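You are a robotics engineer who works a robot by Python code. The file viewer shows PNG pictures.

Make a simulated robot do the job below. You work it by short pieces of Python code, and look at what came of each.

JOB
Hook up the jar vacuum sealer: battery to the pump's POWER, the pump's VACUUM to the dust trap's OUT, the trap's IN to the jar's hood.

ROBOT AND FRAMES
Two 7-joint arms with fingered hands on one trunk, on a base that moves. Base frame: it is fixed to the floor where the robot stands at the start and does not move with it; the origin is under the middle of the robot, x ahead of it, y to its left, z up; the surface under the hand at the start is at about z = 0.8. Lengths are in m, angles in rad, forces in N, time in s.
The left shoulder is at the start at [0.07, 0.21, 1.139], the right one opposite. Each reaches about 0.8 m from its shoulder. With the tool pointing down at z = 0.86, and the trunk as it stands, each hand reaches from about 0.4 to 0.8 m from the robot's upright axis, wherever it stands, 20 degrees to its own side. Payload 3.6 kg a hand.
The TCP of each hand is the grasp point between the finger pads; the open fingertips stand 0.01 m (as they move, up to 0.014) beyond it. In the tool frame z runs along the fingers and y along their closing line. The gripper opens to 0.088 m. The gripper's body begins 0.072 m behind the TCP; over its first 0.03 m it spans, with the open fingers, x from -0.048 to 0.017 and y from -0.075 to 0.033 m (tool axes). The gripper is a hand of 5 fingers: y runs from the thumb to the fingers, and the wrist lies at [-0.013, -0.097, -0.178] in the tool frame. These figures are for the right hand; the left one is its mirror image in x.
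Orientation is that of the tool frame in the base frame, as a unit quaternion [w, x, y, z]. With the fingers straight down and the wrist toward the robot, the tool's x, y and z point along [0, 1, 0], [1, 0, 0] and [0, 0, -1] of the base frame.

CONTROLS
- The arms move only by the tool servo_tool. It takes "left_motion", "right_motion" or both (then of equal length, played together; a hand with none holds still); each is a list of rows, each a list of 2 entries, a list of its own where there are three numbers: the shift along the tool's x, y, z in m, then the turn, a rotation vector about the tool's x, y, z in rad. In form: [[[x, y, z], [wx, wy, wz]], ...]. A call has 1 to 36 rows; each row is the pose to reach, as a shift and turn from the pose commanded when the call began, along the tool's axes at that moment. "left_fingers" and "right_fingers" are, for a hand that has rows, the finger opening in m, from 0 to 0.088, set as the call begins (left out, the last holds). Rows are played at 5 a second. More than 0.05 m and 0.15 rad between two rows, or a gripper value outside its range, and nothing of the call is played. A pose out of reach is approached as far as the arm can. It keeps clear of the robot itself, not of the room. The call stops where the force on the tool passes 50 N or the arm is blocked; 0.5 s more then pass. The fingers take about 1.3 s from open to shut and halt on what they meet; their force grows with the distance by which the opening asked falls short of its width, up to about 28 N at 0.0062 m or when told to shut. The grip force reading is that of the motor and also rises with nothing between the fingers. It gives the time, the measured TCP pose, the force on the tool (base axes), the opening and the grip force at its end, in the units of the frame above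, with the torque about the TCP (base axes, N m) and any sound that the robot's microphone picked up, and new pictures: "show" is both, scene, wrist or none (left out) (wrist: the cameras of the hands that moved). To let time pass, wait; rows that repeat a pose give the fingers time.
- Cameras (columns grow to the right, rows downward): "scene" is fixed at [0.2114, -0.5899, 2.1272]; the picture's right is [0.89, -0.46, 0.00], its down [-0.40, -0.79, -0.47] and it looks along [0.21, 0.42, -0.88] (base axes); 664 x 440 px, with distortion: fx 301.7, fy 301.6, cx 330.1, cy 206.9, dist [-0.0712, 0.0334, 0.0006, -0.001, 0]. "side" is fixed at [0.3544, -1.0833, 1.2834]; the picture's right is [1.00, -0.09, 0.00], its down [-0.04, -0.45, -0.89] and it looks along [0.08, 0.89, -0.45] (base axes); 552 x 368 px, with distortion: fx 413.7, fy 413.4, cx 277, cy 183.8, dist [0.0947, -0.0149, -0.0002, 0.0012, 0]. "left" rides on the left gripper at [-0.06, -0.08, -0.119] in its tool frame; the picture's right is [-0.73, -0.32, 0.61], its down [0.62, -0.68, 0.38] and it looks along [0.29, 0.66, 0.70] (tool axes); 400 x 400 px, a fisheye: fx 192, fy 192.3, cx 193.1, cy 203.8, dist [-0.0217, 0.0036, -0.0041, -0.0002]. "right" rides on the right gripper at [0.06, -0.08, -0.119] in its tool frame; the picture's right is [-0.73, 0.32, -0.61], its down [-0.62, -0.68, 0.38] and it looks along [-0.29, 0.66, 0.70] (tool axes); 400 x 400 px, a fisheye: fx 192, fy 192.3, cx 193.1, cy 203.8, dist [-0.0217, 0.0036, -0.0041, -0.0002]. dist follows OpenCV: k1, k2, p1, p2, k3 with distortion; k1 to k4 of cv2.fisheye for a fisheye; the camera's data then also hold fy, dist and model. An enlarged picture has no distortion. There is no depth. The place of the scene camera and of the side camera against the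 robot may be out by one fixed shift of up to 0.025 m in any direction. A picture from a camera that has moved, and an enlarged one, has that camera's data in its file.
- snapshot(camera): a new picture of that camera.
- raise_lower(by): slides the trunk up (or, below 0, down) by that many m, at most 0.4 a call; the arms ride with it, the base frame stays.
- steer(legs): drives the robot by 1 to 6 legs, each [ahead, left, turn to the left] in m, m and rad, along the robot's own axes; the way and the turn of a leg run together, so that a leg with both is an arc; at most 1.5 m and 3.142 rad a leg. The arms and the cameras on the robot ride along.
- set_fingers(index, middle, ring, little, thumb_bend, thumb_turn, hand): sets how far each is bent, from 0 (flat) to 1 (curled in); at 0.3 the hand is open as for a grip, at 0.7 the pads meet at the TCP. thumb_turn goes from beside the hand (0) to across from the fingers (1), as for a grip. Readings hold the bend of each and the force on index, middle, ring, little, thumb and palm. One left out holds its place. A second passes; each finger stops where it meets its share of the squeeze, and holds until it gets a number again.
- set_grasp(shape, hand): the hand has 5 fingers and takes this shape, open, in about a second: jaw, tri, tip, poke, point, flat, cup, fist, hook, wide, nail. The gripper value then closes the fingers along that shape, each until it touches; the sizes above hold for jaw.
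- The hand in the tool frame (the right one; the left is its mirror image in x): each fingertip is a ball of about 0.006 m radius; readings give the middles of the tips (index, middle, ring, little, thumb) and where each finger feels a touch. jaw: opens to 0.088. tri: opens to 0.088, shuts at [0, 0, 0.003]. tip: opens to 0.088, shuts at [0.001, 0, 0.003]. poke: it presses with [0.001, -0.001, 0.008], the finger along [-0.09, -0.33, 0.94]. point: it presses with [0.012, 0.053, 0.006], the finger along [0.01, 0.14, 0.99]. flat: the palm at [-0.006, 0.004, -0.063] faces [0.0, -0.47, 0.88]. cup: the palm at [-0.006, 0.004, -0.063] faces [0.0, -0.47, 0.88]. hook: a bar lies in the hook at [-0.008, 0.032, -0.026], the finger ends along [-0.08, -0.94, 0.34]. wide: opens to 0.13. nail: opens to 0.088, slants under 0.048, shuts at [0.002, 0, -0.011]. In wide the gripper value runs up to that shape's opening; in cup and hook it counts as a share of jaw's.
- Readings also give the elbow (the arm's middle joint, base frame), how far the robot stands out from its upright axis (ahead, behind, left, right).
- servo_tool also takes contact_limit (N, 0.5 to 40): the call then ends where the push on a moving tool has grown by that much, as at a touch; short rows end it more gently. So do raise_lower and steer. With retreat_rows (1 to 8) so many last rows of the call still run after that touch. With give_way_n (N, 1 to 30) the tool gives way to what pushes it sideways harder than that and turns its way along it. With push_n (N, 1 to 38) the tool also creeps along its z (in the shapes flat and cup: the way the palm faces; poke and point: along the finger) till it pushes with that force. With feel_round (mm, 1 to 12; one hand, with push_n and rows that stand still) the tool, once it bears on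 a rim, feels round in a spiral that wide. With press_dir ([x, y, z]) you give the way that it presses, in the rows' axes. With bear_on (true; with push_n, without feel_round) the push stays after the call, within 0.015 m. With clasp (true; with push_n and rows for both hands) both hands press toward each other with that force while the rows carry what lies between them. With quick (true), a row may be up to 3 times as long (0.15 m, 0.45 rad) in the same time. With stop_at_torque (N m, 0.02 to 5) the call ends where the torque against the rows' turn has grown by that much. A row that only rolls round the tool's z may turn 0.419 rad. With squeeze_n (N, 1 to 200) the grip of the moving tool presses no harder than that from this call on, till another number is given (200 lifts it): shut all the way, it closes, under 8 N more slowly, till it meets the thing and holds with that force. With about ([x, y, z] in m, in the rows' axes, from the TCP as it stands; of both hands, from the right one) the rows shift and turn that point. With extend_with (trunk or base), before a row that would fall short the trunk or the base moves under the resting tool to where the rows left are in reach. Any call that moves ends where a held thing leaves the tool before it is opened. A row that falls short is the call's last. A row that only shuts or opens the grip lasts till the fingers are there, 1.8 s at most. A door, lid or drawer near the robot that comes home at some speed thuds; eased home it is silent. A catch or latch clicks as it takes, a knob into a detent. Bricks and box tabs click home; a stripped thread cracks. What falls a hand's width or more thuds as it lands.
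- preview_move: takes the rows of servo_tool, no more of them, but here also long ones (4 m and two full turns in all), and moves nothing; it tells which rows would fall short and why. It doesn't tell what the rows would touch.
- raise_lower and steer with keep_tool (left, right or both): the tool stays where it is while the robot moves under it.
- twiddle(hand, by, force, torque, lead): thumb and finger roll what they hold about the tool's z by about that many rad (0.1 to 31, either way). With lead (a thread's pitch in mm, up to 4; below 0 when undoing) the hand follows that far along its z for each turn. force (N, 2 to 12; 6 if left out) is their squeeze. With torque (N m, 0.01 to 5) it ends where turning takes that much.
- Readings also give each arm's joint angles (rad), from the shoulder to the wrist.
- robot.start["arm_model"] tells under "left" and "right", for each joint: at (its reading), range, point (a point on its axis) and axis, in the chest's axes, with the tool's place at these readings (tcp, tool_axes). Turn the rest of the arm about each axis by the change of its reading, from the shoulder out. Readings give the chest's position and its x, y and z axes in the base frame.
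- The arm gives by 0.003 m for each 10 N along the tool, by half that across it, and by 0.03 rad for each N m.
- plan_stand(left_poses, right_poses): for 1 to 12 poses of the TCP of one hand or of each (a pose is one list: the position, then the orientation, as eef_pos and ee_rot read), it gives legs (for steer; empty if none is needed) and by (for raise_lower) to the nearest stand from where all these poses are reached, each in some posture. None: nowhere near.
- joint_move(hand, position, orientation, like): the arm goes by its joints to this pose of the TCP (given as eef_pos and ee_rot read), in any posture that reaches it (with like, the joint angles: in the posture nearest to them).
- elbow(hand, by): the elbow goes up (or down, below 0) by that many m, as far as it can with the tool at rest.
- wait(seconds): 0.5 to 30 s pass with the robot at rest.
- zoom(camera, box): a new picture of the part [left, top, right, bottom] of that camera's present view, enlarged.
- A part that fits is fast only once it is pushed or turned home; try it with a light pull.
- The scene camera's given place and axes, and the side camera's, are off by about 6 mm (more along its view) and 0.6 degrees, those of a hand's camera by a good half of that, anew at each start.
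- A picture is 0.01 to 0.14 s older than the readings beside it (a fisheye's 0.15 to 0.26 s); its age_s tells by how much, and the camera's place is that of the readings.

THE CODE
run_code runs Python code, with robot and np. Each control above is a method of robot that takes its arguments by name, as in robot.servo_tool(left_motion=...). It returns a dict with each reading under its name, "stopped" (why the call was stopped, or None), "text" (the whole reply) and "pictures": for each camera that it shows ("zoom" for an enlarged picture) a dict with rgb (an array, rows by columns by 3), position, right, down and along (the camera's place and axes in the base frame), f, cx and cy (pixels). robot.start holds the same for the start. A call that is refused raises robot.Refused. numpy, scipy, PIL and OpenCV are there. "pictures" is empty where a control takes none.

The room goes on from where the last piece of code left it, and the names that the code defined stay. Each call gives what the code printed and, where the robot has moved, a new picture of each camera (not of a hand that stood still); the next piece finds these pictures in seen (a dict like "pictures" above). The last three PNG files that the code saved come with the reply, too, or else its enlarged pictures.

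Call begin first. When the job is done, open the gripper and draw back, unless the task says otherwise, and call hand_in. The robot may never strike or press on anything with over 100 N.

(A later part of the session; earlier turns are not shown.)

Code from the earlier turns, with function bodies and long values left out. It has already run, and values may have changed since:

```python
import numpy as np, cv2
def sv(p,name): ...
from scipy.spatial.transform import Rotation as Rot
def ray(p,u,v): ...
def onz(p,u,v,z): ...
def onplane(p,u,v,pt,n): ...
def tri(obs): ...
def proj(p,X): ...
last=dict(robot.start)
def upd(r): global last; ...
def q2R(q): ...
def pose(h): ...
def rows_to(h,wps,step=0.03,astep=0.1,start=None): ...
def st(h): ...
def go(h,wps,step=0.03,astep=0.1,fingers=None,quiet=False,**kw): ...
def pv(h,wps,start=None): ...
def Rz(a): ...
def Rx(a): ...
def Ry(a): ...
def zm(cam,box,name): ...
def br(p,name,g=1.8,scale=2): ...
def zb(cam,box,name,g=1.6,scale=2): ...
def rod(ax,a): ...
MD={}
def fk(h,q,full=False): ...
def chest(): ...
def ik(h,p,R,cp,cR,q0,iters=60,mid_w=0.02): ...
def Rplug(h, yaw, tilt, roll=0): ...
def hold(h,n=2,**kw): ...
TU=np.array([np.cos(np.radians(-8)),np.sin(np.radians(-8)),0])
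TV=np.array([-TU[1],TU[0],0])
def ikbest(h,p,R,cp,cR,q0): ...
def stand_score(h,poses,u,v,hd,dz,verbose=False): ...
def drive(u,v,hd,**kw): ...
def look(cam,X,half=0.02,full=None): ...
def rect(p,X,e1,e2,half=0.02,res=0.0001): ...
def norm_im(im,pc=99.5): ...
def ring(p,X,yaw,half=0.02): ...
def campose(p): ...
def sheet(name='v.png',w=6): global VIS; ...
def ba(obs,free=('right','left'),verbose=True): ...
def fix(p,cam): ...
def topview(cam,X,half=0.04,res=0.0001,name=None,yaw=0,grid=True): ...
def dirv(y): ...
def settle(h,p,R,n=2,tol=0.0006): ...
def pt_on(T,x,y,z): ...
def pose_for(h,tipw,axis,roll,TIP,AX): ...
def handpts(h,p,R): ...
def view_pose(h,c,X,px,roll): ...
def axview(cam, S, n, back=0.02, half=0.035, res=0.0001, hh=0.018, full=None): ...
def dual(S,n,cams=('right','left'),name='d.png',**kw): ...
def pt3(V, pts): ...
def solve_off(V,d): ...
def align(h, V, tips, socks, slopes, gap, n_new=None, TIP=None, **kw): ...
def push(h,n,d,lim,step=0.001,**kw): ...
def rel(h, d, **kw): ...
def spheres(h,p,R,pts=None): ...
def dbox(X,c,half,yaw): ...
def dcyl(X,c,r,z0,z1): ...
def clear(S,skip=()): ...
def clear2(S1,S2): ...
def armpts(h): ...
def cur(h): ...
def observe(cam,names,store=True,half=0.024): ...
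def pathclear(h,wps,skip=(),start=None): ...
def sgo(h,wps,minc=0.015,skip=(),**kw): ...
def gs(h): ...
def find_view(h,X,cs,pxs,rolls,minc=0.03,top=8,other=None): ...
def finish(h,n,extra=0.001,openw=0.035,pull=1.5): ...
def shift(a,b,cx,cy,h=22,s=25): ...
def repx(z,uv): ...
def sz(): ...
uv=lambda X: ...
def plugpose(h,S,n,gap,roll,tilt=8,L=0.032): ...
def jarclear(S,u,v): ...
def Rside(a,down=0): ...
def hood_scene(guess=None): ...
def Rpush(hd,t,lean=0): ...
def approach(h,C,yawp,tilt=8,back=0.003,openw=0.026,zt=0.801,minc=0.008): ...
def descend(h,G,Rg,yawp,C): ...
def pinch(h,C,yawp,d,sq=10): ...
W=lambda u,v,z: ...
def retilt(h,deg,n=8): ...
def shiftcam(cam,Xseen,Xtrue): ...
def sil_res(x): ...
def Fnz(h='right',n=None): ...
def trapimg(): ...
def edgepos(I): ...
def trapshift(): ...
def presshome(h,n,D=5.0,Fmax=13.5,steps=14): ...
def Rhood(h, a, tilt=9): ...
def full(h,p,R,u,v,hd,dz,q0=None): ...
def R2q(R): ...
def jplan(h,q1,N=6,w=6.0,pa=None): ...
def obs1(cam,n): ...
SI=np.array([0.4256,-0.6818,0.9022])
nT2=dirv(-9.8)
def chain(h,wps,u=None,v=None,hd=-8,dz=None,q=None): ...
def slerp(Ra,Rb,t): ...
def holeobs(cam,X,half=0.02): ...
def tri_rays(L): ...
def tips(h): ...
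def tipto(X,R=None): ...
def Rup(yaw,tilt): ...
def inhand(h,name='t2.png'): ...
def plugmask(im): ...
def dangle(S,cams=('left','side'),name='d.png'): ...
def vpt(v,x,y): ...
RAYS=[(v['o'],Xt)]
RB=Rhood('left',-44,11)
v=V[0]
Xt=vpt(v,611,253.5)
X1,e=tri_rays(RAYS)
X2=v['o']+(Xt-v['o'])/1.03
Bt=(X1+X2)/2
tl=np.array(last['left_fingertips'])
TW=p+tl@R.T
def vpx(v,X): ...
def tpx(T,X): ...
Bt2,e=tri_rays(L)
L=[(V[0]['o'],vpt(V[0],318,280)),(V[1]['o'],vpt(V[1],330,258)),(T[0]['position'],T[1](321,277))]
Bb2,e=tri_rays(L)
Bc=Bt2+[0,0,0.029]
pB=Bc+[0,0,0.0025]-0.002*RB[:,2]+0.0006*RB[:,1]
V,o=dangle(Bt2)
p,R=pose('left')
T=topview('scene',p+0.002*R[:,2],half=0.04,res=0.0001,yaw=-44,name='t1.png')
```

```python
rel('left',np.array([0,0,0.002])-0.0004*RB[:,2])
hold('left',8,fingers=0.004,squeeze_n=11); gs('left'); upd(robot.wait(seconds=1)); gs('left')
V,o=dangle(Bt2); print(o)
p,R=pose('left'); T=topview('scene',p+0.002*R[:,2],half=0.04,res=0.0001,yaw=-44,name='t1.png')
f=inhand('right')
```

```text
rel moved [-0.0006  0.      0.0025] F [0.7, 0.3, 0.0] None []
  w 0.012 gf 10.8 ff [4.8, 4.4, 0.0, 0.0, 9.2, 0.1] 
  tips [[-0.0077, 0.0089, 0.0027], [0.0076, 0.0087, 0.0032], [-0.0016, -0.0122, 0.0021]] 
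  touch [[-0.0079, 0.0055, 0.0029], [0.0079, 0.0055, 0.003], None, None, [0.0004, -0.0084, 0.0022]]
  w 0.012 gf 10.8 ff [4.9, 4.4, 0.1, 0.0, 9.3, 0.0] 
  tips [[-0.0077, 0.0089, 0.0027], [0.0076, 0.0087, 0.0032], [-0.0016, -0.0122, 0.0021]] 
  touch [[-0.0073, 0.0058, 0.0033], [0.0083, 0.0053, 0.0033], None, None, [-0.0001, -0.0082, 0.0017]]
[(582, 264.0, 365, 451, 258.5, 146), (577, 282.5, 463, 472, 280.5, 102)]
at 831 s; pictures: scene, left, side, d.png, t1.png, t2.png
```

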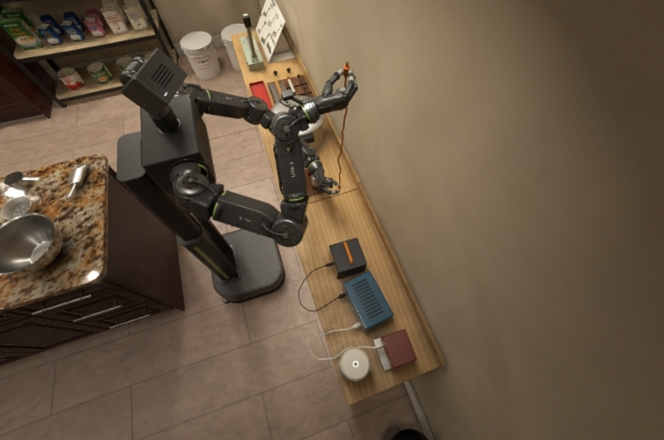

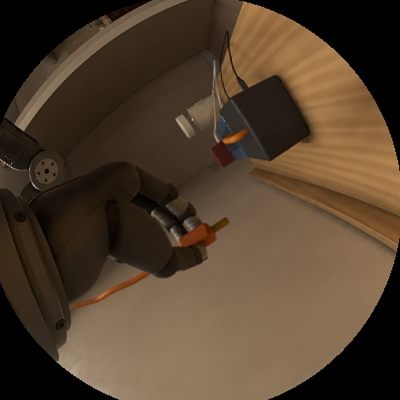

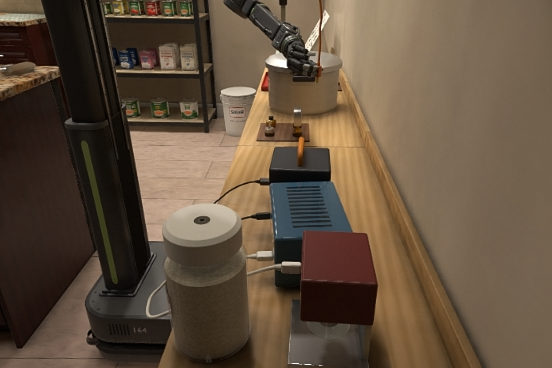

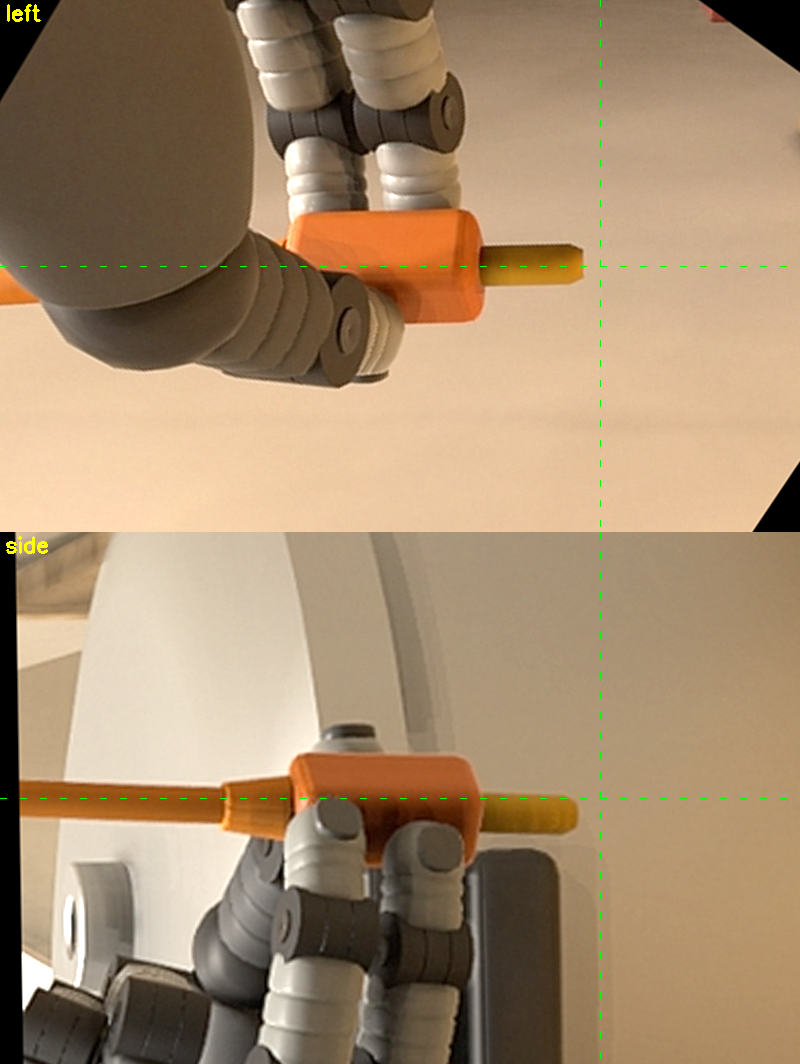

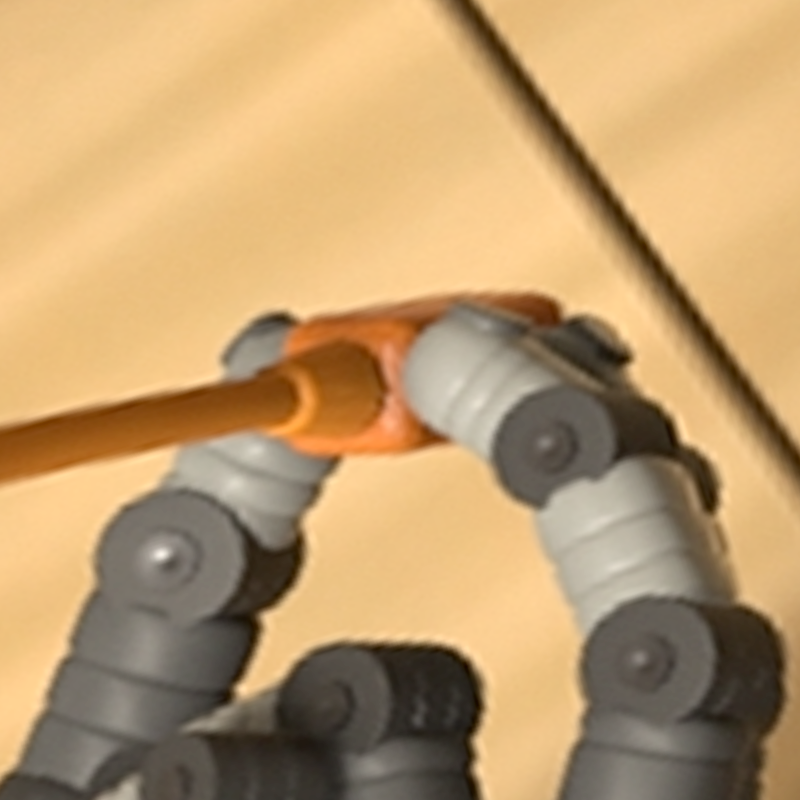

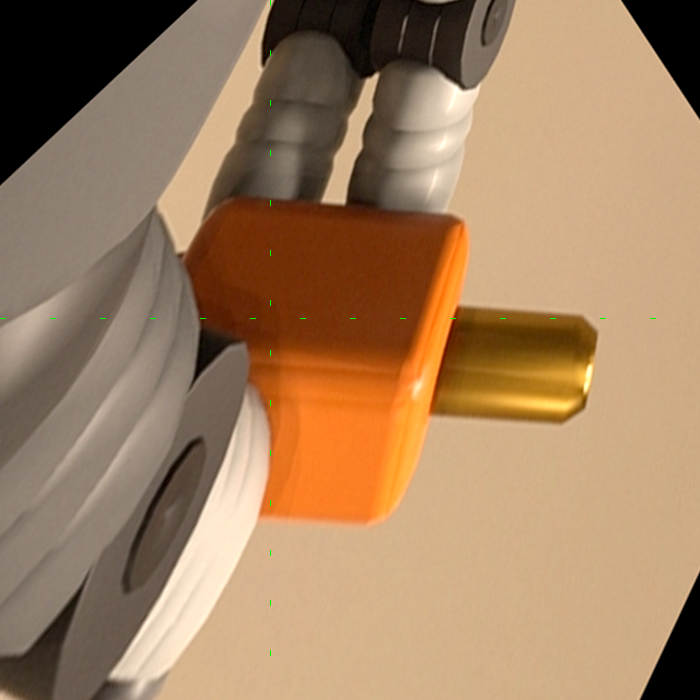

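```python
def rowsN(h,wps,ns):
    p0,R0_=pose(h); rows=[]; pa,Ra=p0,R0_; P=[]
    for (pb,Rb),n in zip(wps,ns):
        for i in range(1,n+1):
            p=pa+(pb-pa)*i/n; R=slerp(Ra,Rb,i/n); P.append((p,R))
            rows.append([(R0_.T@(p-p0)).tolist(),Rot.from_matrix(R0_.T@R).as_rotvec().tolist()])
        pa,Ra=pb,Rb
    return rows,P
def go2(wl,wr,ns,run=False,**kw):
    rl,Pl=rowsN('left',wl,ns); rr,Pr=rowsN('right',wr,ns)
    cl=min(clear(spheres('left',*a)) for a in Pl); cr=min(clear(spheres('right',*a)) for a in Pr)
    c2=min(clear2(spheres('left',*a),spheres('right',*b)) for a,b in zip(Pl,Pr)); dm=max(np.linalg.norm(a[0]-b[0]) for a,b in zip(Pl,Pr))
    print('clear',cl,cr,c2,'max dist',round(dm,3))
    if not run: print(robot.preview_move(left_motion=rl,right_motion=rr)['text'][:600]); return
    r=upd(robot.servo_tool(left_motion=rl,right_motion=rr,**kw)); print(r['stopped'],[l for l in r['text'].split('\n') if 'reach' in l or 'heard' in l]); st('left'); st('right'); return r
RLT=Rhood('left',-38,11); RTR=Rside(48,-8)
wl=[(W(0.545,0.10,1.14),RB),(W(0.52,0.19,1.31),RLT)]
wr=[(W(0.52,-0.02,1.58),Rside(45,-15)),(W(0.52,-0.06,1.33),RTR)]
print(np.round(pose('right')[1],2),np.round(wr[0][1],2))
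chain('left',wl); chain('right',wr)
go2(wl,wr,(10,20))
```

```text
[[-0.26  0.64  0.72]
 [-0.22 -0.77  0.6 ]
 [ 0.94  0.    0.34]] [[-0.18  0.71  0.68]
 [-0.18 -0.71  0.68]
 [ 0.97  0.    0.26]]
   [0.55 0.1 ] 1.14 mg 0.86 [ 1.16  0.46 -1.59  1.6   0.    0.1  -0.28] elb [0.33 0.53] 1.25 (0.143, 'cooker')
   [0.52 0.19] 1.31 mg 0.45 [ 1.71  0.8  -1.78  2.06  0.24 -0.08 -0.08] elb [0.3  0.63] 1.4 (0.197, 'wall')
   [ 0.52 -0.02] 1.58 mg 0.35 [ 0.99  0.95 -0.22  2.16  0.72 -0.95  2.33] elb [ 0.23 -0.24] 1.29 (0.19, 'wall')
   [ 0.52 -0.06] 1.33 mg 0.33 [-0.05  1.    0.11  2.18  0.56 -0.28  2.17] elb [ 0.08 -0.25] 1.2 (0.189, 'wall')
clear (0.076, 'gauge') (0.163, 'wall') 0.196 max dist 0.564
every row is in reach
left fingertips at the last pose, as now bent (base frame): [[0.537, 0.111, 1.302], [0.539, 0.109, 1.316], [0.506, 0.153, 1.34], [0.504, 0.156, 1.35], [0.55, 0.127, 1.309]]
right fingertips at the last pose, as now bent (base frame): [[0.515, -0.137, 1.337], [0.516, -0.135, 1.323], [0.468, -0.167, 1.301], [0.466, -0.168, 1.291], [0.498, -0.122, 1.33]]
at 831 s; pictures: scene, side
```

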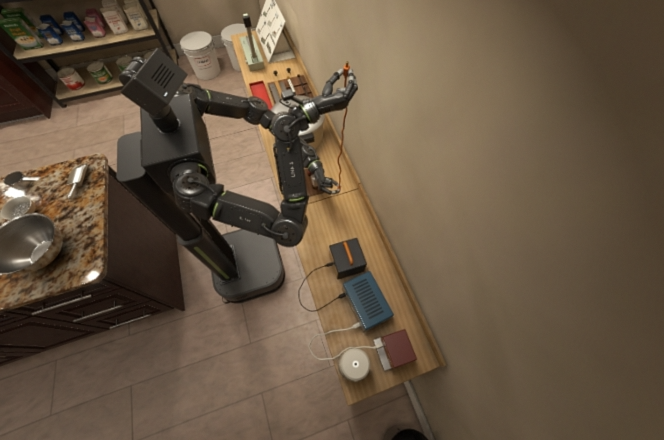

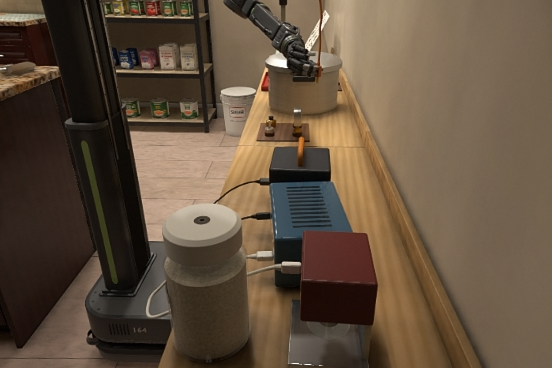

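```python
go2(wl,wr,(10,20),run=True); gs('left'); gs('right')
br(look('scene',W(0.5,0.07,1.25),0.2),'z1.png',1.2,1.4)
f=inhand('left','t1.png')
# posture check for the way down to IN from the present joints, at the plugging stand
AXr=np.array([np.cos(np.radians(6)),0,np.sin(np.radians(6))]); TIPr=np.array([0.0325,0,0.005])
def INpose(gap,roll=65):
    p,R=pose_for('right',SI-gap*nT2,nT2,roll,TIPr,AXr); return p,R
pI,RI=INpose(0.012)
wpsI=[(W(0.49,-0.73,1.20),slerp(RTR,RI,0.45)),(W(0.47,-0.73,1.05),RI),(pI-0.05*RI[:,2]+[0,0,0.015],RI),(pI,RI)]
chain('right',[(W(0.50,-0.70,1.33),RTR)]+wpsI,-0.03,-0.42,-8,0.235)
```

```text
clear (0.076, 'gauge') (0.163, 'wall') 0.196 max dist 0.564
None []
left pos [0.5425, 0.1189, 1.3084] q [0.208, 0.728, -0.25, 0.603] F [1.0, 0.7, 0.6] M [0.0, 0.01, 0.02] w 0.0119 gf 10.8 
   j [1.691, 0.822, -1.766, 2.068, 0.222, -0.07, -0.077] elb [0.383, 0.5846, 1.3936] ff [4.5, 4.7, 0.0, 0.0, 9.4, 0.0] t 838.0
right pos [0.5056, -0.1297, 1.3286] q [-0.309, 0.6, 0.266, 0.689] F [-0.8, 0.6, -1.3] M [0.03, 0.0, 0.0] w 0.0111 gf 7.8 
   j [-0.059, 1.009, 0.105, 2.194, 0.496, -0.276, 2.239] elb [0.0435, -0.2635, 1.2059] ff [3.1, 4.3, 0.0, 0.0, 7.1, 0.0] t 838.0
  w 0.0119 gf 10.8 ff [4.5, 4.7, 0.0, 0.0, 9.4, 0.0] 
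  tips [[-0.0081, 0.0086, 0.0033], [0.0085, 0.01, 0.0028], [-0.0016, -0.0122, 0.0021]] 
  touch [[-0.0075, 0.0049, 0.0028], [0.0079, 0.0055, 0.004], None, None, [0.0004, -0.0082, 0.0027]]
  w 0.0111 gf 7.8 ff [3.1, 4.3, 0.0, 0.0, 7.1, 0.0] 
  tips [[0.0068, 0.0109, 0.0035], [-0.0074, 0.0103, 0.0025], [0.0, -0.0113, 0.0015]] 
  touch [[0.0064, 0.0065, 0.0037], [-0.0076, 0.0055, 0.0034], None, None, [0.0002, -0.0068, 0.0017]]
   [ 0.5 -0.7] 1.33 mg 0.37 [-0.05  1.01  0.1   2.15  0.54 -0.24  2.19] elb [ 0.06 -0.89] 1.21 (0.209, 'wall')
   [ 0.49 -0.73] 1.2 mg 0.51 [-0.51  1.73  0.09  2.01  1.16 -0.1   2.36] elb [ 0.09 -0.93] 1.41 (0.207, 'jar')
   [ 0.47 -0.73] 1.05 mg -0.46 [-1.3   3.02 -0.59  1.48  1.3   1.1   3.46] elb [ 0.34 -0.68] 1.43 (0.111, 'jar')
   [ 0.46 -0.66] 0.94 mg -0.43 [-1.52  2.99 -0.3   1.37  1.35  0.81  3.43] elb [ 0.34 -0.68] 1.36 (0.04, 'jar')
   [ 0.47 -0.62] 0.9 mg -0.47 [-1.61  3.04 -0.2   1.27  1.36  0.72  3.47] elb [ 0.34 -0.67] 1.33 (0.013, 'jar')
at 840 s; pictures: scene, right, left, side, z1.png, t1.png
```

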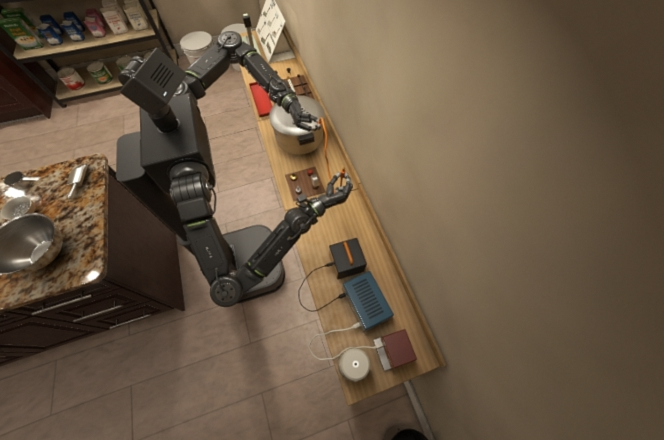

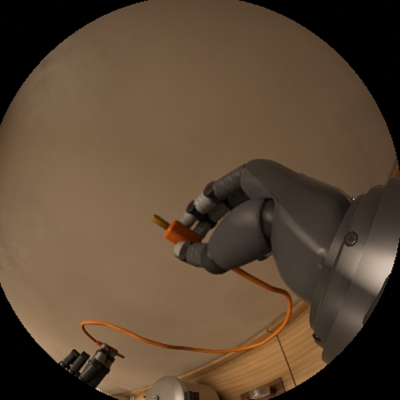

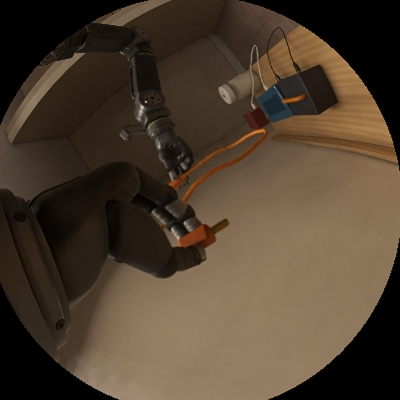

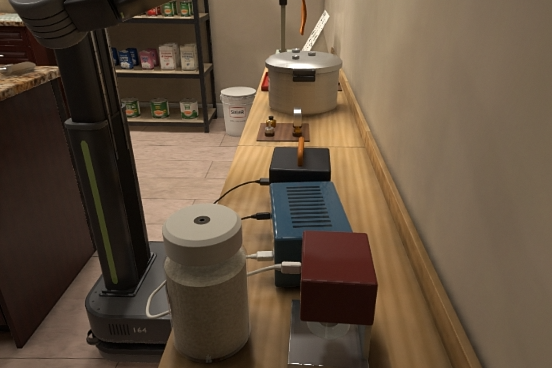

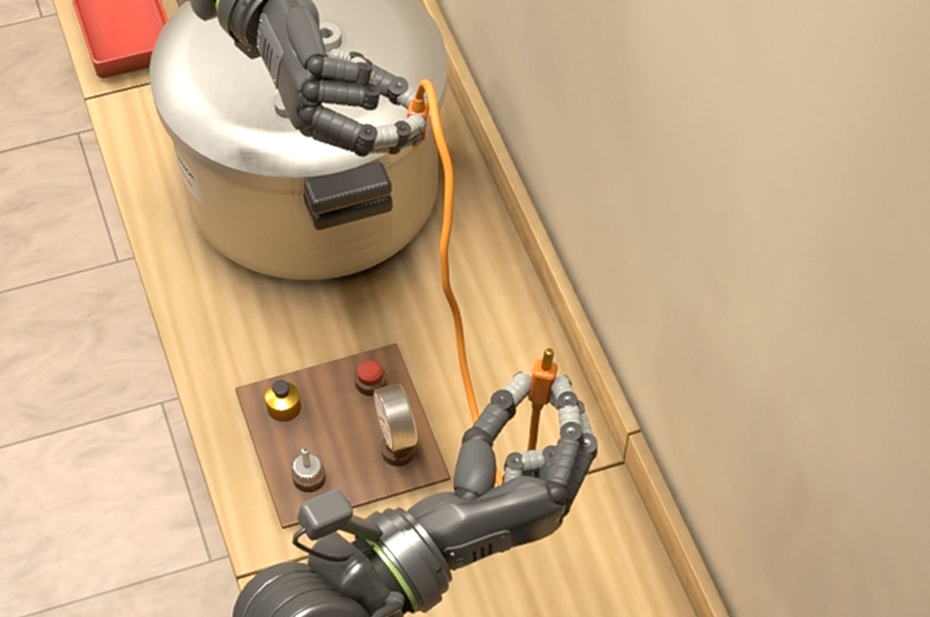

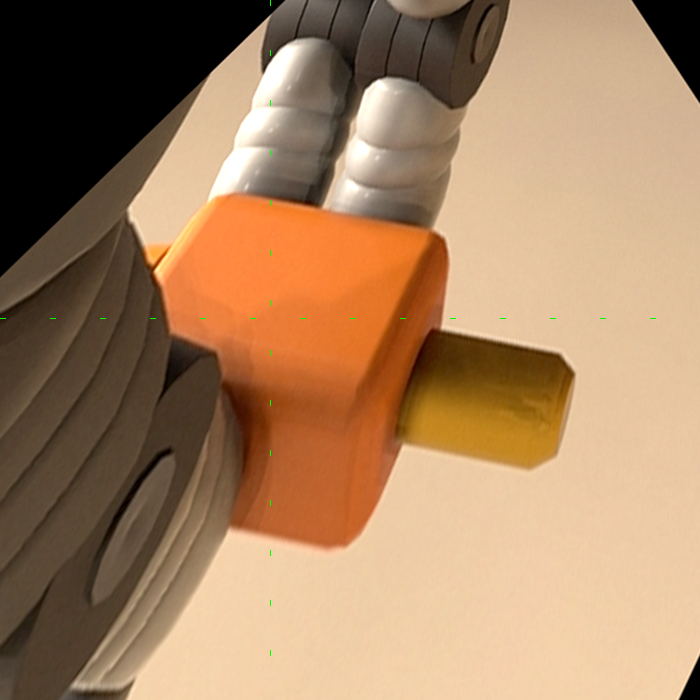

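```python
def jac(h,q):
    pp,RR,pts,axs=fk(h,q,True); return pp,RR,pts,np.vstack([np.cross(axs,pp-pts).T,axs.T])
def track(h,q,pc,Rc,it=20):
    for i in range(it):
        pp,RR,pts,J=jac(h,q); e=np.r_[pc-pp,Rot.from_matrix(Rc@RR.T).as_rotvec()]
        q=q+J.T@np.linalg.solve(J@J.T+1e-4*np.eye(6),e)
    return q
def follow(h,wps,q=None,start=None,cp=None,cR=None,show=True):
    if cp is None: cp,cR=chest()
    q=np.array(last[h+'_joint angles']) if q is None else q; pa,Ra=start or pose(h); lo,hi=MD[h]['rg'].T
    for pb,Rb in wps:
        for t in np.linspace(0.05,1,20): q=track(h,q,cR.T@(pa+(pb-pa)*t-cp),cR.T@slerp(Ra,Rb,t),3)
        pa,Ra=pb,Rb
        if show: print('   ',uv(pb).round(2),round(float(pb[2]),2),q.round(2),'mg %.2f'%min((q-lo).min(),(hi-q).min()),'elb z %.2f'%(cR@fk(h,q,True)[2][3]+cp)[2])
    return q
def swivel(h,q,p,R,n=60,ds=0.08):
    cp,cR=chest(); out=[]; prev=None
    for i in range(n):
        pp,RR,pts,J=jac(h,q); N=np.linalg.svd(J)[2][-1]
        if prev is None:
            if fk(h,q+0.01*N,True)[2][3][2]<pts[3][2]: N=-N
        elif N@prev<0: N=-N
        prev=N; q=track(h,q+ds*N,cR.T@(p-cp),cR.T@R,3); out.append((q,(cR@fk(h,q,True)[2][3]+cp)[2]))
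    return out
for P,Rq in ((W(0.52,-0.06,1.33),RTR),(W(0.56,-0.02,1.30),Rside(60,0)),(W(0.56,0.0,1.25),Rside(65,5))):
    q=follow('right',[(P,Rq)]); o=swivel('right',q,P,Rq,48)
    for q,z in o[5::6]: print('        ',q.round(2),round(z,2))
```

```text
[ 0.52 -0.06] 1.33 [-0.05  1.02  0.1   2.18  0.5  -0.26  2.24] mg 0.34 elb z 1.21
         [-0.06  1.1   0.06  2.18  0.2  -0.23  2.6 ] 1.23
         [-0.07  1.18  0.02  2.18 -0.11 -0.23  2.95] 1.25
         [-0.07  1.27 -0.03  2.18 -0.42 -0.25  3.31] 1.28
         [-0.03  1.37 -0.13  2.18 -0.7  -0.31  3.66] 1.31
         [ 0.17  1.48 -0.39  2.18 -0.87 -0.39  3.89] 1.34
         [ 0.49  1.52 -0.74  2.18 -0.91 -0.43  3.96] 1.35
         [ 0.82  1.53 -1.08  2.18 -0.93 -0.44  3.99] 1.35
         [ 1.16  1.53 -1.42  2.18 -0.94 -0.46  4.01] 1.36
    [ 0.56 -0.02] 1.3 [ 0.57  1.25 -0.67  1.96  0.7  -0.03  2.17] mg 0.56 elb z 1.29
         [ 0.6   1.26 -0.71  1.96  0.36 -0.03  2.51] 1.29
         [ 0.61  1.26 -0.73  1.96  0.03 -0.03  2.85] 1.29
         [ 0.63  1.27 -0.76  1.96 -0.31 -0.03  3.19] 1.3
         [ 0.66  1.28 -0.79  1.96 -0.64 -0.03  3.53] 1.3
         [ 0.71  1.29 -0.85  1.96 -0.97 -0.05  3.87] 1.3
         [ 0.85  1.32 -1.01  1.96 -1.25 -0.09  4.18] 1.32
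         [ 1.13  1.35 -1.34  1.96 -1.36 -0.16  4.34] 1.34
         [ 1.43  1.35 -1.69  1.96 -1.38 -0.23  4.41] 1.35
    [0.56 0.  ] 1.25 [ 0.8   1.24 -1.04  1.88  0.6   0.07  2.2 ] mg 0.63 elb z 1.30
         [ 0.9   1.26 -1.16  1.88  0.94  0.09  1.89] 1.31
         [ 1.09  1.28 -1.38  1.88  1.22  0.15  1.65] 1.32
         [ 1.36  1.28 -1.7   1.88  1.39  0.23  1.54] 1.34
         [ 1.65  1.25 -2.05  1.88  1.5   0.32  1.49] 1.37
         [ 1.93  1.18 -2.4   1.88  1.59  0.45  1.48] 1.4
         [ 2.14  1.03 -2.74  1.88  1.7   0.64  1.51] 1.44
         [ 2.25  0.79 -3.01  1.88  1.82  0.89  1.58] 1.49
         [ 2.25  0.51 -3.23  1.88  1.96  1.16  1.68] 1.52
at 840 s; pictures: none, as the robot has not moved
```

```python
cp2=-0.03*TU-0.42*TV+np.array([0,0,1.372]); cR2=Rz(-8)
cp,cR=chest(); p0,R0_=pose('right'); st2=(cp2+cR2@cR.T@(p0-cp),cR2@cR.T@R0_); q0=np.array(last['right_joint angles']); lo,hi=MD['right']['rg'].T
def score(wps):
    q=q0.copy(); pa,Ra=st2; mg=9; jm=0
    for pb,Rb in wps:
        for t in np.linspace(0.1,1,10):
            qn=track('right',q,cR2.T@(pa+(pb-pa)*t-cp2),cR2.T@slerp(Ra,Rb,t),3); jm=max(jm,np.abs(qn-q).max()); q=qn; mg=min(mg,(q-lo).min(),(hi-q).min())
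        pa,Ra=pb,Rb
    return mg,jm,q
res=[]
for v in (-0.62,-0.68):
  for z in (1.15,1.25):
    for a in (55,70,85):
      for dn in (0,25):
        for ro in (0,30,60):
            R1=Rside(a,dn)@Rz(ro); w=[(W(0.52,v,z),R1)]+wpsI[1:]
            mg,jm,q=score(w); res.append((round(float(mg),2),round(float(jm),2),v,z,a,dn,ro,q.round(2)))
res.sort(key=lambda x:-x[0]+0.5*x[1])
for r_ in res[:10]: print(r_)
print(np.round(Rside(70,25)@Rz(60),2),np.round(RI,2))
```

```text
(0.35, 0.28, -0.62, 1.25, 70, 25, 0, array([ 0.91,  0.83, -1.57,  1.28,  1.8 , -0.71,  1.87]))
(0.34, 0.4, -0.62, 1.25, 70, 0, 30, array([ 0.87,  0.83, -1.5 ,  1.28,  1.75, -0.74,  1.88]))
(0.22, 0.18, -0.68, 1.15, 55, 25, 0, array([ 0.63,  0.78, -1.08,  1.28,  1.5 , -0.92,  1.89]))
(0.27, 0.3, -0.68, 1.25, 55, 0, 0, array([ 0.7 ,  0.8 , -1.21,  1.28,  1.57, -0.87,  1.89]))
(0.2, 0.16, -0.62, 1.15, 70, 25, 30, array([ 0.6 ,  0.76, -1.03,  1.28,  1.47, -0.95,  1.89]))
(0.26, 0.28, -0.68, 1.15, 70, 25, 30, array([ 0.68,  0.8 , -1.18,  1.28,  1.56, -0.88,  1.89]))
(0.17, 0.12, -0.68, 1.25, 55, 25, 0, array([ 0.56,  0.75, -0.95,  1.28,  1.43, -0.98,  1.88]))
(0.25, 0.28, -0.62, 1.15, 55, 0, 0, array([ 0.67,  0.79, -1.15,  1.28,  1.54, -0.89,  1.89]))
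(0.18, 0.15, -0.68, 1.25, 55, 0, 30, array([ 0.57,  0.75, -0.98,  1.28,  1.44, -0.97,  1.88]))
(0.25, 0.31, -0.62, 1.15, 70, 0, 60, array([ 0.68,  0.79, -1.17,  1.28,  1.56, -0.88,  1.89]))
[[ 0.89  0.34  0.31]
 [-0.1  -0.51  0.85]
 [ 0.45 -0.78 -0.42]] [[ 0.96 -0.07  0.26]
 [-0.26 -0.42  0.87]
 [ 0.04 -0.91 -0.42]]
at 840 s; pictures: none, as the robot has not moved
```

```python
drive(-0.03,-0.42,-8); gs('left'); gs('right')
wr=[(W(0.52,-0.63,1.25),Rside(70,25)),(W(0.48,-0.73,1.06),RI)]
wl=[(W(0.47,-0.42,1.29),RLT),(W(0.38,-0.53,1.22),Rhood('left',-40,11))]
follow('right',wr); follow('left',wl)
go2(wl,wr,(12,22))
```

```text
drive None [-0.0896, -0.402, -0.138] want [-0.0882 -0.4117] -0.13962634015954636 [0.554, 0.267, 0.48, 0.55]
  w 0.0104 gf 11.1 ff [4.3, 5.0, 0.0, 0.0, 9.3, 0.0] 
  tips [[-0.0081, 0.0086, 0.0033], [0.0085, 0.01, 0.0028], [-0.0016, -0.0122, 0.0021]] 
  touch [[-0.0074, 0.0058, 0.0034], [0.0079, 0.0064, 0.0035], None, None, [0.0007, -0.0082, 0.0021]]
  w 0.0111 gf 8.3 ff [2.8, 4.3, 0.1, 0.1, 7.2, 0.0] 
  tips [[0.0068, 0.0109, 0.0035], [-0.0074, 0.0103, 0.0025], [0.0, -0.0113, 0.0015]] 
  touch [[0.0068, 0.0065, 0.0033], [-0.0069, 0.0055, 0.0028], None, None, [0.0003, -0.0064, 0.0019]]
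    [ 0.52 -0.63] 1.25 [ 1.32  1.36 -1.46  1.96  1.72 -0.24  1.03] mg 0.56 elb z 1.35
    [ 0.48 -0.73] 1.06 [ 1.27  1.2  -1.64  1.46  2.01 -1.02  1.74] mg 0.39 elb z 1.33
    [ 0.47 -0.42] 1.29 [ 1.62  0.88 -1.74  2.17  0.18 -0.11 -0.1 ] mg 0.35 elb z 1.38
    [ 0.38 -0.53] 1.22 [ 1.24  0.54 -1.64  2.26 -0.08 -0.54 -0.14] mg 0.25 elb z 1.28
clear (0.205, 'jar') (0.118, 'jar') 0.182 max dist 0.275
every row is in reach
left fingertips at the last pose, as now bent (base frame): [[0.299, -0.586, 1.211], [0.301, -0.588, 1.227], [0.268, -0.543, 1.251], [0.266, -0.54, 1.262], [0.314, -0.569, 1.219]]
right fingertips at the last pose, as now bent (base frame): [[0.382, -0.793, 1.049], [0.369, -0.788, 1.049], [0.341, -0.829, 1.086], [0.331, -0.83, 1.088], [0.377, -0.782, 1.07]]
at 849 s; pictures: scene, right, left, side
```

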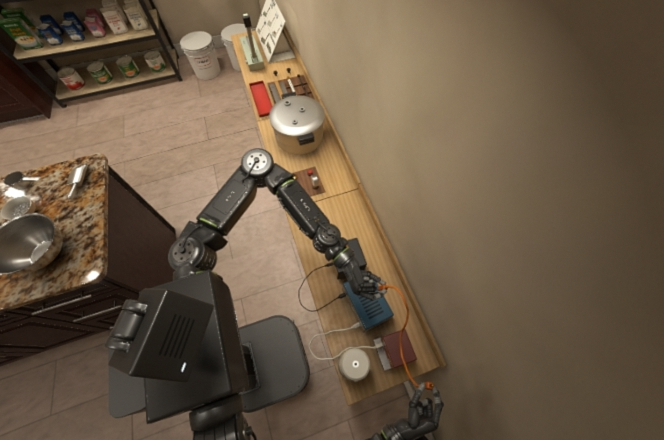

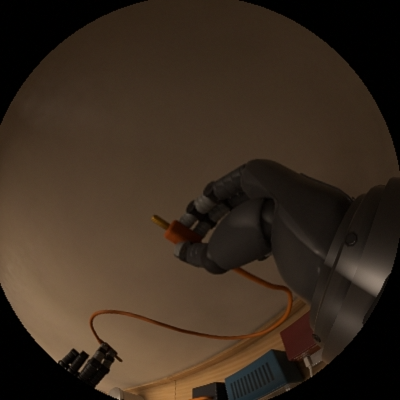

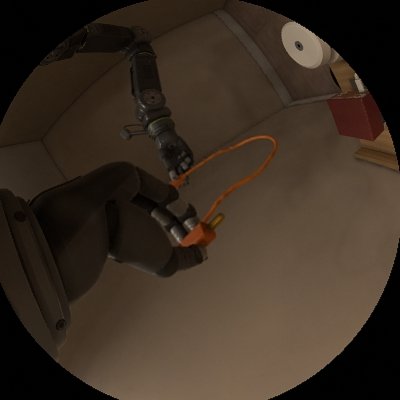

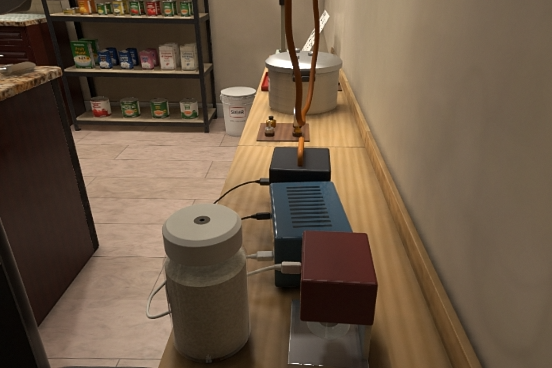

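```python
f=inhand('left','t1.png'); f=inhand('right','t2.png')
br(look('scene',pose('left')[0],0.09),'z1.png',1.2,1.4)
```

```text
at 855 s; pictures: t1.png, t2.png, z1.png
```

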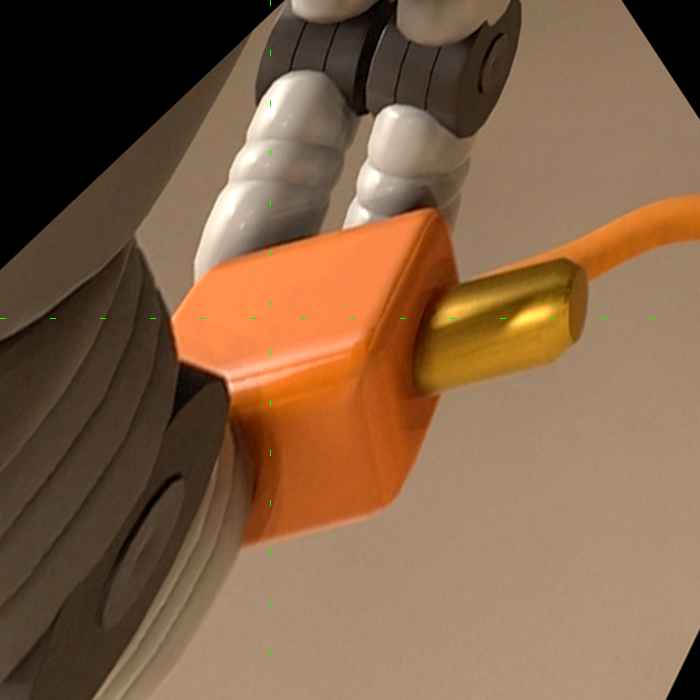

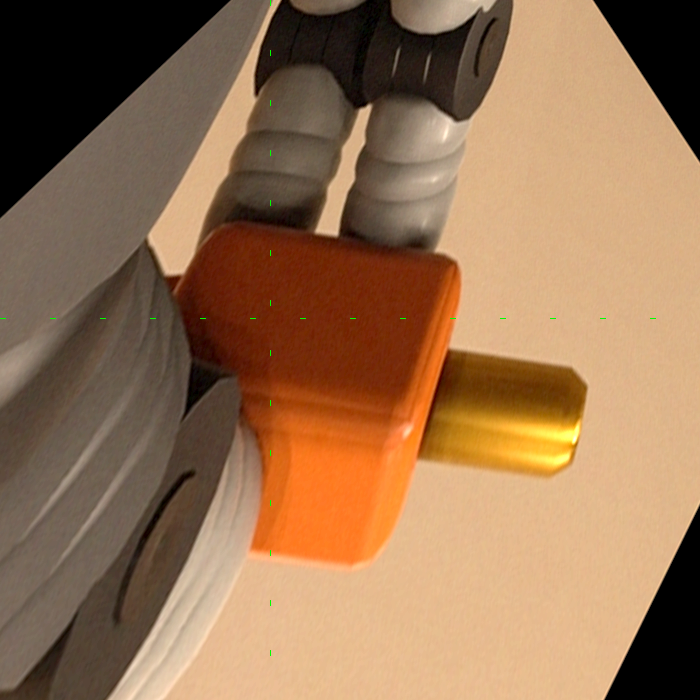

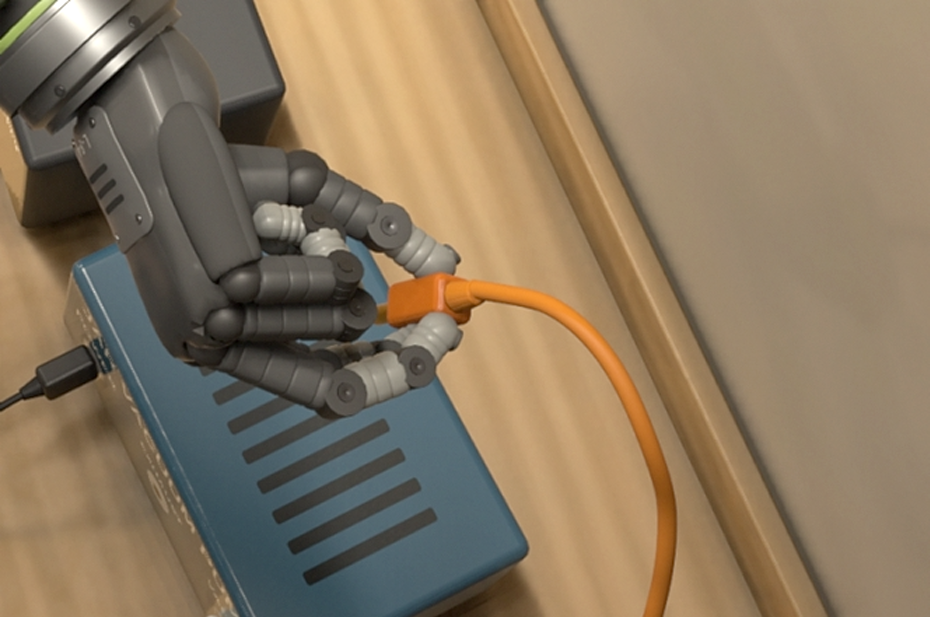

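```python
RN=Rhood('left',-30,-25)@Rz(100)
wl=[(W(0.48,-0.41,1.29),slerp(pose('left')[1],RN,0.75)),(W(0.42,-0.47,1.24),RN)]
ql=follow('left',wl); lo,hi=MD['left']['rg'].T
if min((ql-lo).min(),(hi-ql).min())>0.05:
    go2(wl,wr,(13,20),run=True); gs('left'); gs('right')
f=inhand('left','t1.png'); f=inhand('right','t2.png')
br(look('scene',W(0.42,-0.58,1.1),0.2),'z1.png',1.2,1.4)
```

```text
[ 0.48 -0.41] 1.29 [ 2.21  0.32 -2.33  2.33  0.2  -1.08 -0.59] mg 0.18 elb z 1.53
    [ 0.42 -0.47] 1.24 [ 2.05 -0.2  -2.33  2.25  0.37 -1.67 -0.71] mg -0.26 elb z 1.49
at 856 s; pictures: t1.png, t2.png, z1.png
```

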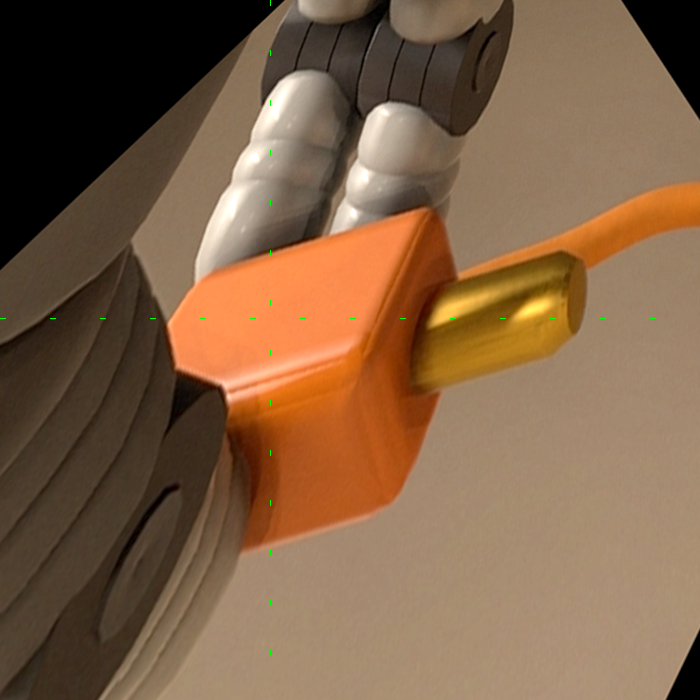

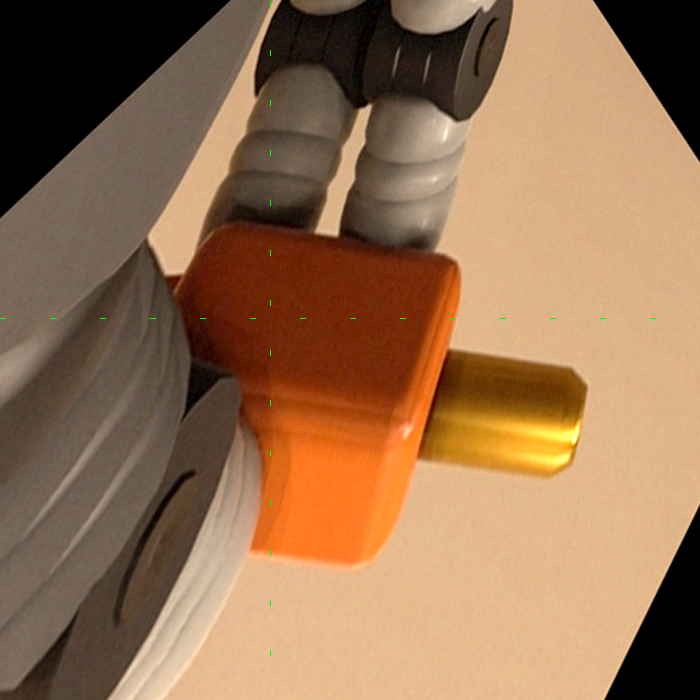

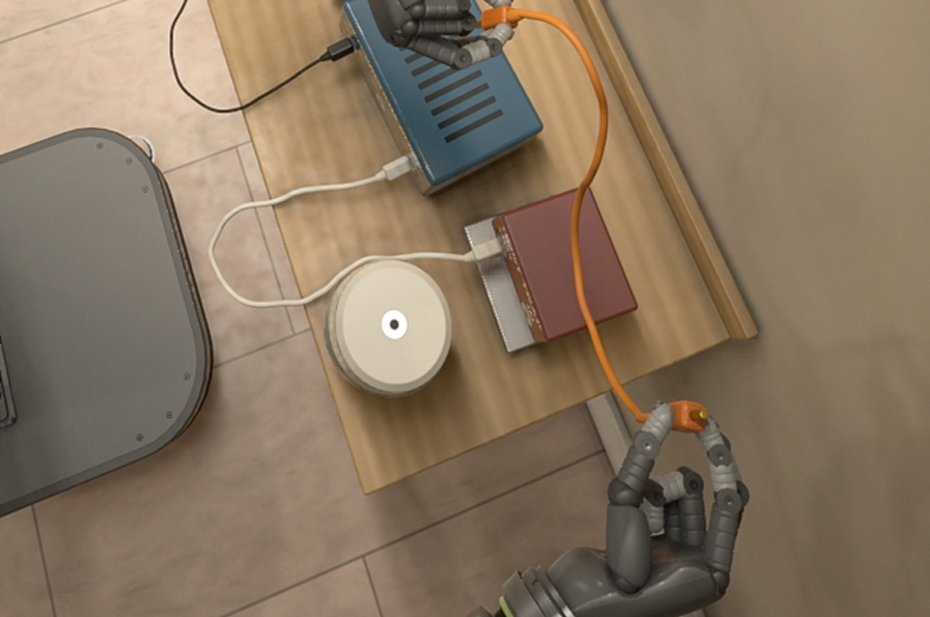

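```python
cp,cR=chest(); pl0,Rl0=pose('left'); ql0=np.array(last['left_joint angles'])
def scoreL(wps):
    q=ql0.copy(); pa,Ra=pl0,Rl0; mg=9; jm=0
    for pb,Rb in wps:
        for t in np.linspace(0.125,1,8):
            qn=track('left',q,cR.T@(pa+(pb-pa)*t-cp),cR.T@slerp(Ra,Rb,t),2); jm=max(jm,np.abs(qn-q).max()); q=qn; mg=min(mg,(q-lo).min(),(hi-q).min())
        pa,Ra=pb,Rb
    return mg,jm,q
d=np.array([0,0,-1.])+0.5*dirv(-105); d/=np.linalg.norm(d); res=[]
for a in (-50,-30,-10,10):
  for pt_ in (-25,-45):
    for ro in (-170,-130,-90,-45,0,45):
        R1=Rhood('left',a,pt_)@Rz(ro); mg,jm,q=scoreL([(W(0.50,-0.42,1.28),R1)])
        res.append((a,pt_,ro,round(float(mg),2),round(float(jm),2),(R1.T@d).round(2),q.round(1)))
for r_ in res:
    if r_[3]>0.1 and r_[5][2]<-0.2: print(r_)
```

```text
(-50, -45, -170, 0.3, 0.36, array([ 0.74, -0.5 , -0.45]), array([ 0.4,  0.1, -1. ,  1.6,  1.3,  1.1,  0.6]))
(-50, -45, 0, 0.46, 0.25, array([-0.81,  0.37, -0.45]), array([ 0.6,  0.4, -0.8,  1.5, -0.2,  0.9, -0.9]))
(-50, -45, 45, 0.42, 0.17, array([-0.32,  0.83, -0.45]), array([ 0.5,  0.6, -0.8,  1.9, -0.8,  0.3, -0.9]))
(-30, -25, -130, 0.24, 0.46, array([ 0.22, -0.94, -0.27]), array([ 0.2, -0.2, -0.6,  1.6,  0.6,  0.9, -0.1]))
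(-30, -25, -90, 0.44, 0.39, array([-0.43, -0.86, -0.27]), array([ 0.3,  0. , -0.6,  1.6,  0.3,  0.9, -0.3]))
(-30, -25, -45, 0.45, 0.28, array([-0.91, -0.3 , -0.27]), array([ 0.3,  0.3, -0.6,  1.7, -0. ,  0.6, -0.5]))
(-30, -25, 0, 0.42, 0.16, array([-0.86,  0.43, -0.27]), array([ 0.5,  0.6, -0.8,  2. , -0.5,  0.1, -0.5]))
(-30, -25, 45, 0.32, 0.09, array([-0.3 ,  0.91, -0.27]), array([ 1.5,  0.7, -1.8,  2.2, -0.4, -0.7, -0.6]))
(-30, -45, -170, 0.16, 0.45, array([ 0.63, -0.55, -0.55]), array([ 0.4, -0.1, -0.8,  1.5,  1.1,  1.3,  0.4]))
(-30, -45, -45, 0.29, 0.35, array([-0.81, -0.2 , -0.55]), array([ 0.5,  0.2, -0.6,  1.4, -0. ,  1.1, -0.7]))
(-30, -45, 0, 0.43, 0.24, array([-0.71,  0.43, -0.55]), array([ 0.4,  0.3, -0.6,  1.7, -0.5,  0.6, -0.9]))
(-30, -45, 45, 0.35, 0.21, array([-0.2 ,  0.81, -0.55]), array([ 1. ,  0.7, -1.4,  2. , -1.1, -0.5, -0.5]))
(-10, -25, -90, 0.16, 0.45, array([-0.45, -0.79, -0.41]), array([ 0.2, -0.2, -0.4,  1.5,  0.1,  0.9, -0.5]))
(-10, -25, -45, 0.34, 0.32, array([-0.88, -0.25, -0.41]), array([ 0.1, -0.1, -0.4,  1.8, -0.5,  0.5, -0.6]))
(-10, -25, 0, 0.35, 0.19, array([-0.79,  0.45, -0.41]), array([ 0.7,  0.6, -1.1,  2.1, -1. , -0.5, -0.2]))
(-10, -25, 45, 0.14, 0.16, array([-0.25,  0.88, -0.41]), array([ 1.6,  0.5, -2. ,  2.2, -0.2, -1.3, -0.5]))
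(-10, -45, -45, 0.37, 0.36, array([-0.74, -0.11, -0.66]), array([ 0.3, -0. , -0.4,  1.5, -0.3,  1. , -0.9]))
(-10, -45, 0, 0.34, 0.29, array([-0.6 ,  0.45, -0.66]), array([ 0.1, -0.1, -0.3,  1.9, -1.1,  0.5, -0.8]))
(-10, -45, 45, 0.18, 0.18, array([-0.11,  0.74, -0.66]), array([ 1.3,  0.5, -1.9,  2.1, -0.8, -1.2, -0.7]))
(10, -25, 0, 0.27, 0.18, array([-0.73,  0.41, -0.55]), array([ 0.9,  0.5, -1.5,  2.1, -0.9, -1.1, -0.2]))
(10, -45, 0, 0.32, 0.25, array([-0.5 ,  0.41, -0.77]), array([ 0.7,  0.4, -1.3,  1.9, -1.5, -0.9, -0.1]))
at 856 s; pictures: none, as the robot has not moved
```

```python
RN=Rhood('left',-30,-45)@Rz(20)
wl=[(W(0.50,-0.42,1.29),RN),(W(0.44,-0.49,1.25),RN)]
ql=follow('left',wl)
if min((ql-lo).min(),(hi-ql).min())>0.05:
    go2(wl,wr,(10,20),run=True); gs('left'); gs('right')
f=inhand('left','t1.png'); f=inhand('right','t2.png')
br(look('scene',W(0.42,-0.58,1.1),0.2),'z1.png',1.2,1.4)
```

```text
[ 0.5  -0.42] 1.29 [ 0.37  0.36 -0.6   1.91 -0.86  0.3  -0.79] mg 0.60 elb z 1.11
    [ 0.44 -0.49] 1.25 [ 0.2   0.21 -0.71  1.94 -0.96  0.24 -0.95] mg 0.57 elb z 1.08
clear (0.184, 'jar') (0.118, 'jar') 0.162 max dist 0.309
None []
left pos [0.3675, -0.5473, 1.251] q [0.08, 0.346, -0.163, 0.92] F [0.7, 0.3, -0.4] M [0.0, 0.0, 0.0] w 0.0102 gf 11.3 
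   j [0.194, 0.209, -0.712, 1.948, -0.97, 0.243, -0.948] elb [0.099, -0.169, 1.0766] ff [3.6, 5.7, 0.1, 0.0, 9.4, 0.0] t 862.4
right pos [0.3741, -0.7889, 1.0602] q [-0.531, 0.837, -0.101, 0.09] F [0.0, 0.3, -0.3] M [0.01, -0.04, 0.02] w 0.0118 gf 8.6 
   j [1.264, 1.206, -1.632, 1.48, 1.993, -1.019, 1.756] elb [0.0468, -0.9126, 1.3271] ff [2.6, 5.2, 0.1, 0.0, 7.4, 0.0] t 862.4
  w 0.0102 gf 11.3 ff [3.6, 5.7, 0.1, 0.0, 9.4, 0.0] 
  tips [[-0.0081, 0.0086, 0.0033], [0.0071, 0.0091, 0.0029], [0.0003, -0.0131, 0.0012]] 
  touch [[-0.0083, 0.0055, 0.0031], [0.0071, 0.0057, 0.0032], None, None, [-0.0007, -0.0097, 0.0014]]
  w 0.0118 gf 8.6 ff [2.6, 5.2, 0.1, 0.0, 7.4, 0.0] 
  tips [[0.007, 0.0122, 0.0028], [-0.0074, 0.0103, 0.0025], [0.0013, -0.0103, 0.0014]] 
  touch [[0.0077, 0.0082, 0.003], [-0.0072, 0.0069, 0.0021], None, None, [-0.0003, -0.0067, 0.0013]]
at 862 s; pictures: scene, right, left, side, t1.png, t2.png, z1.png
```

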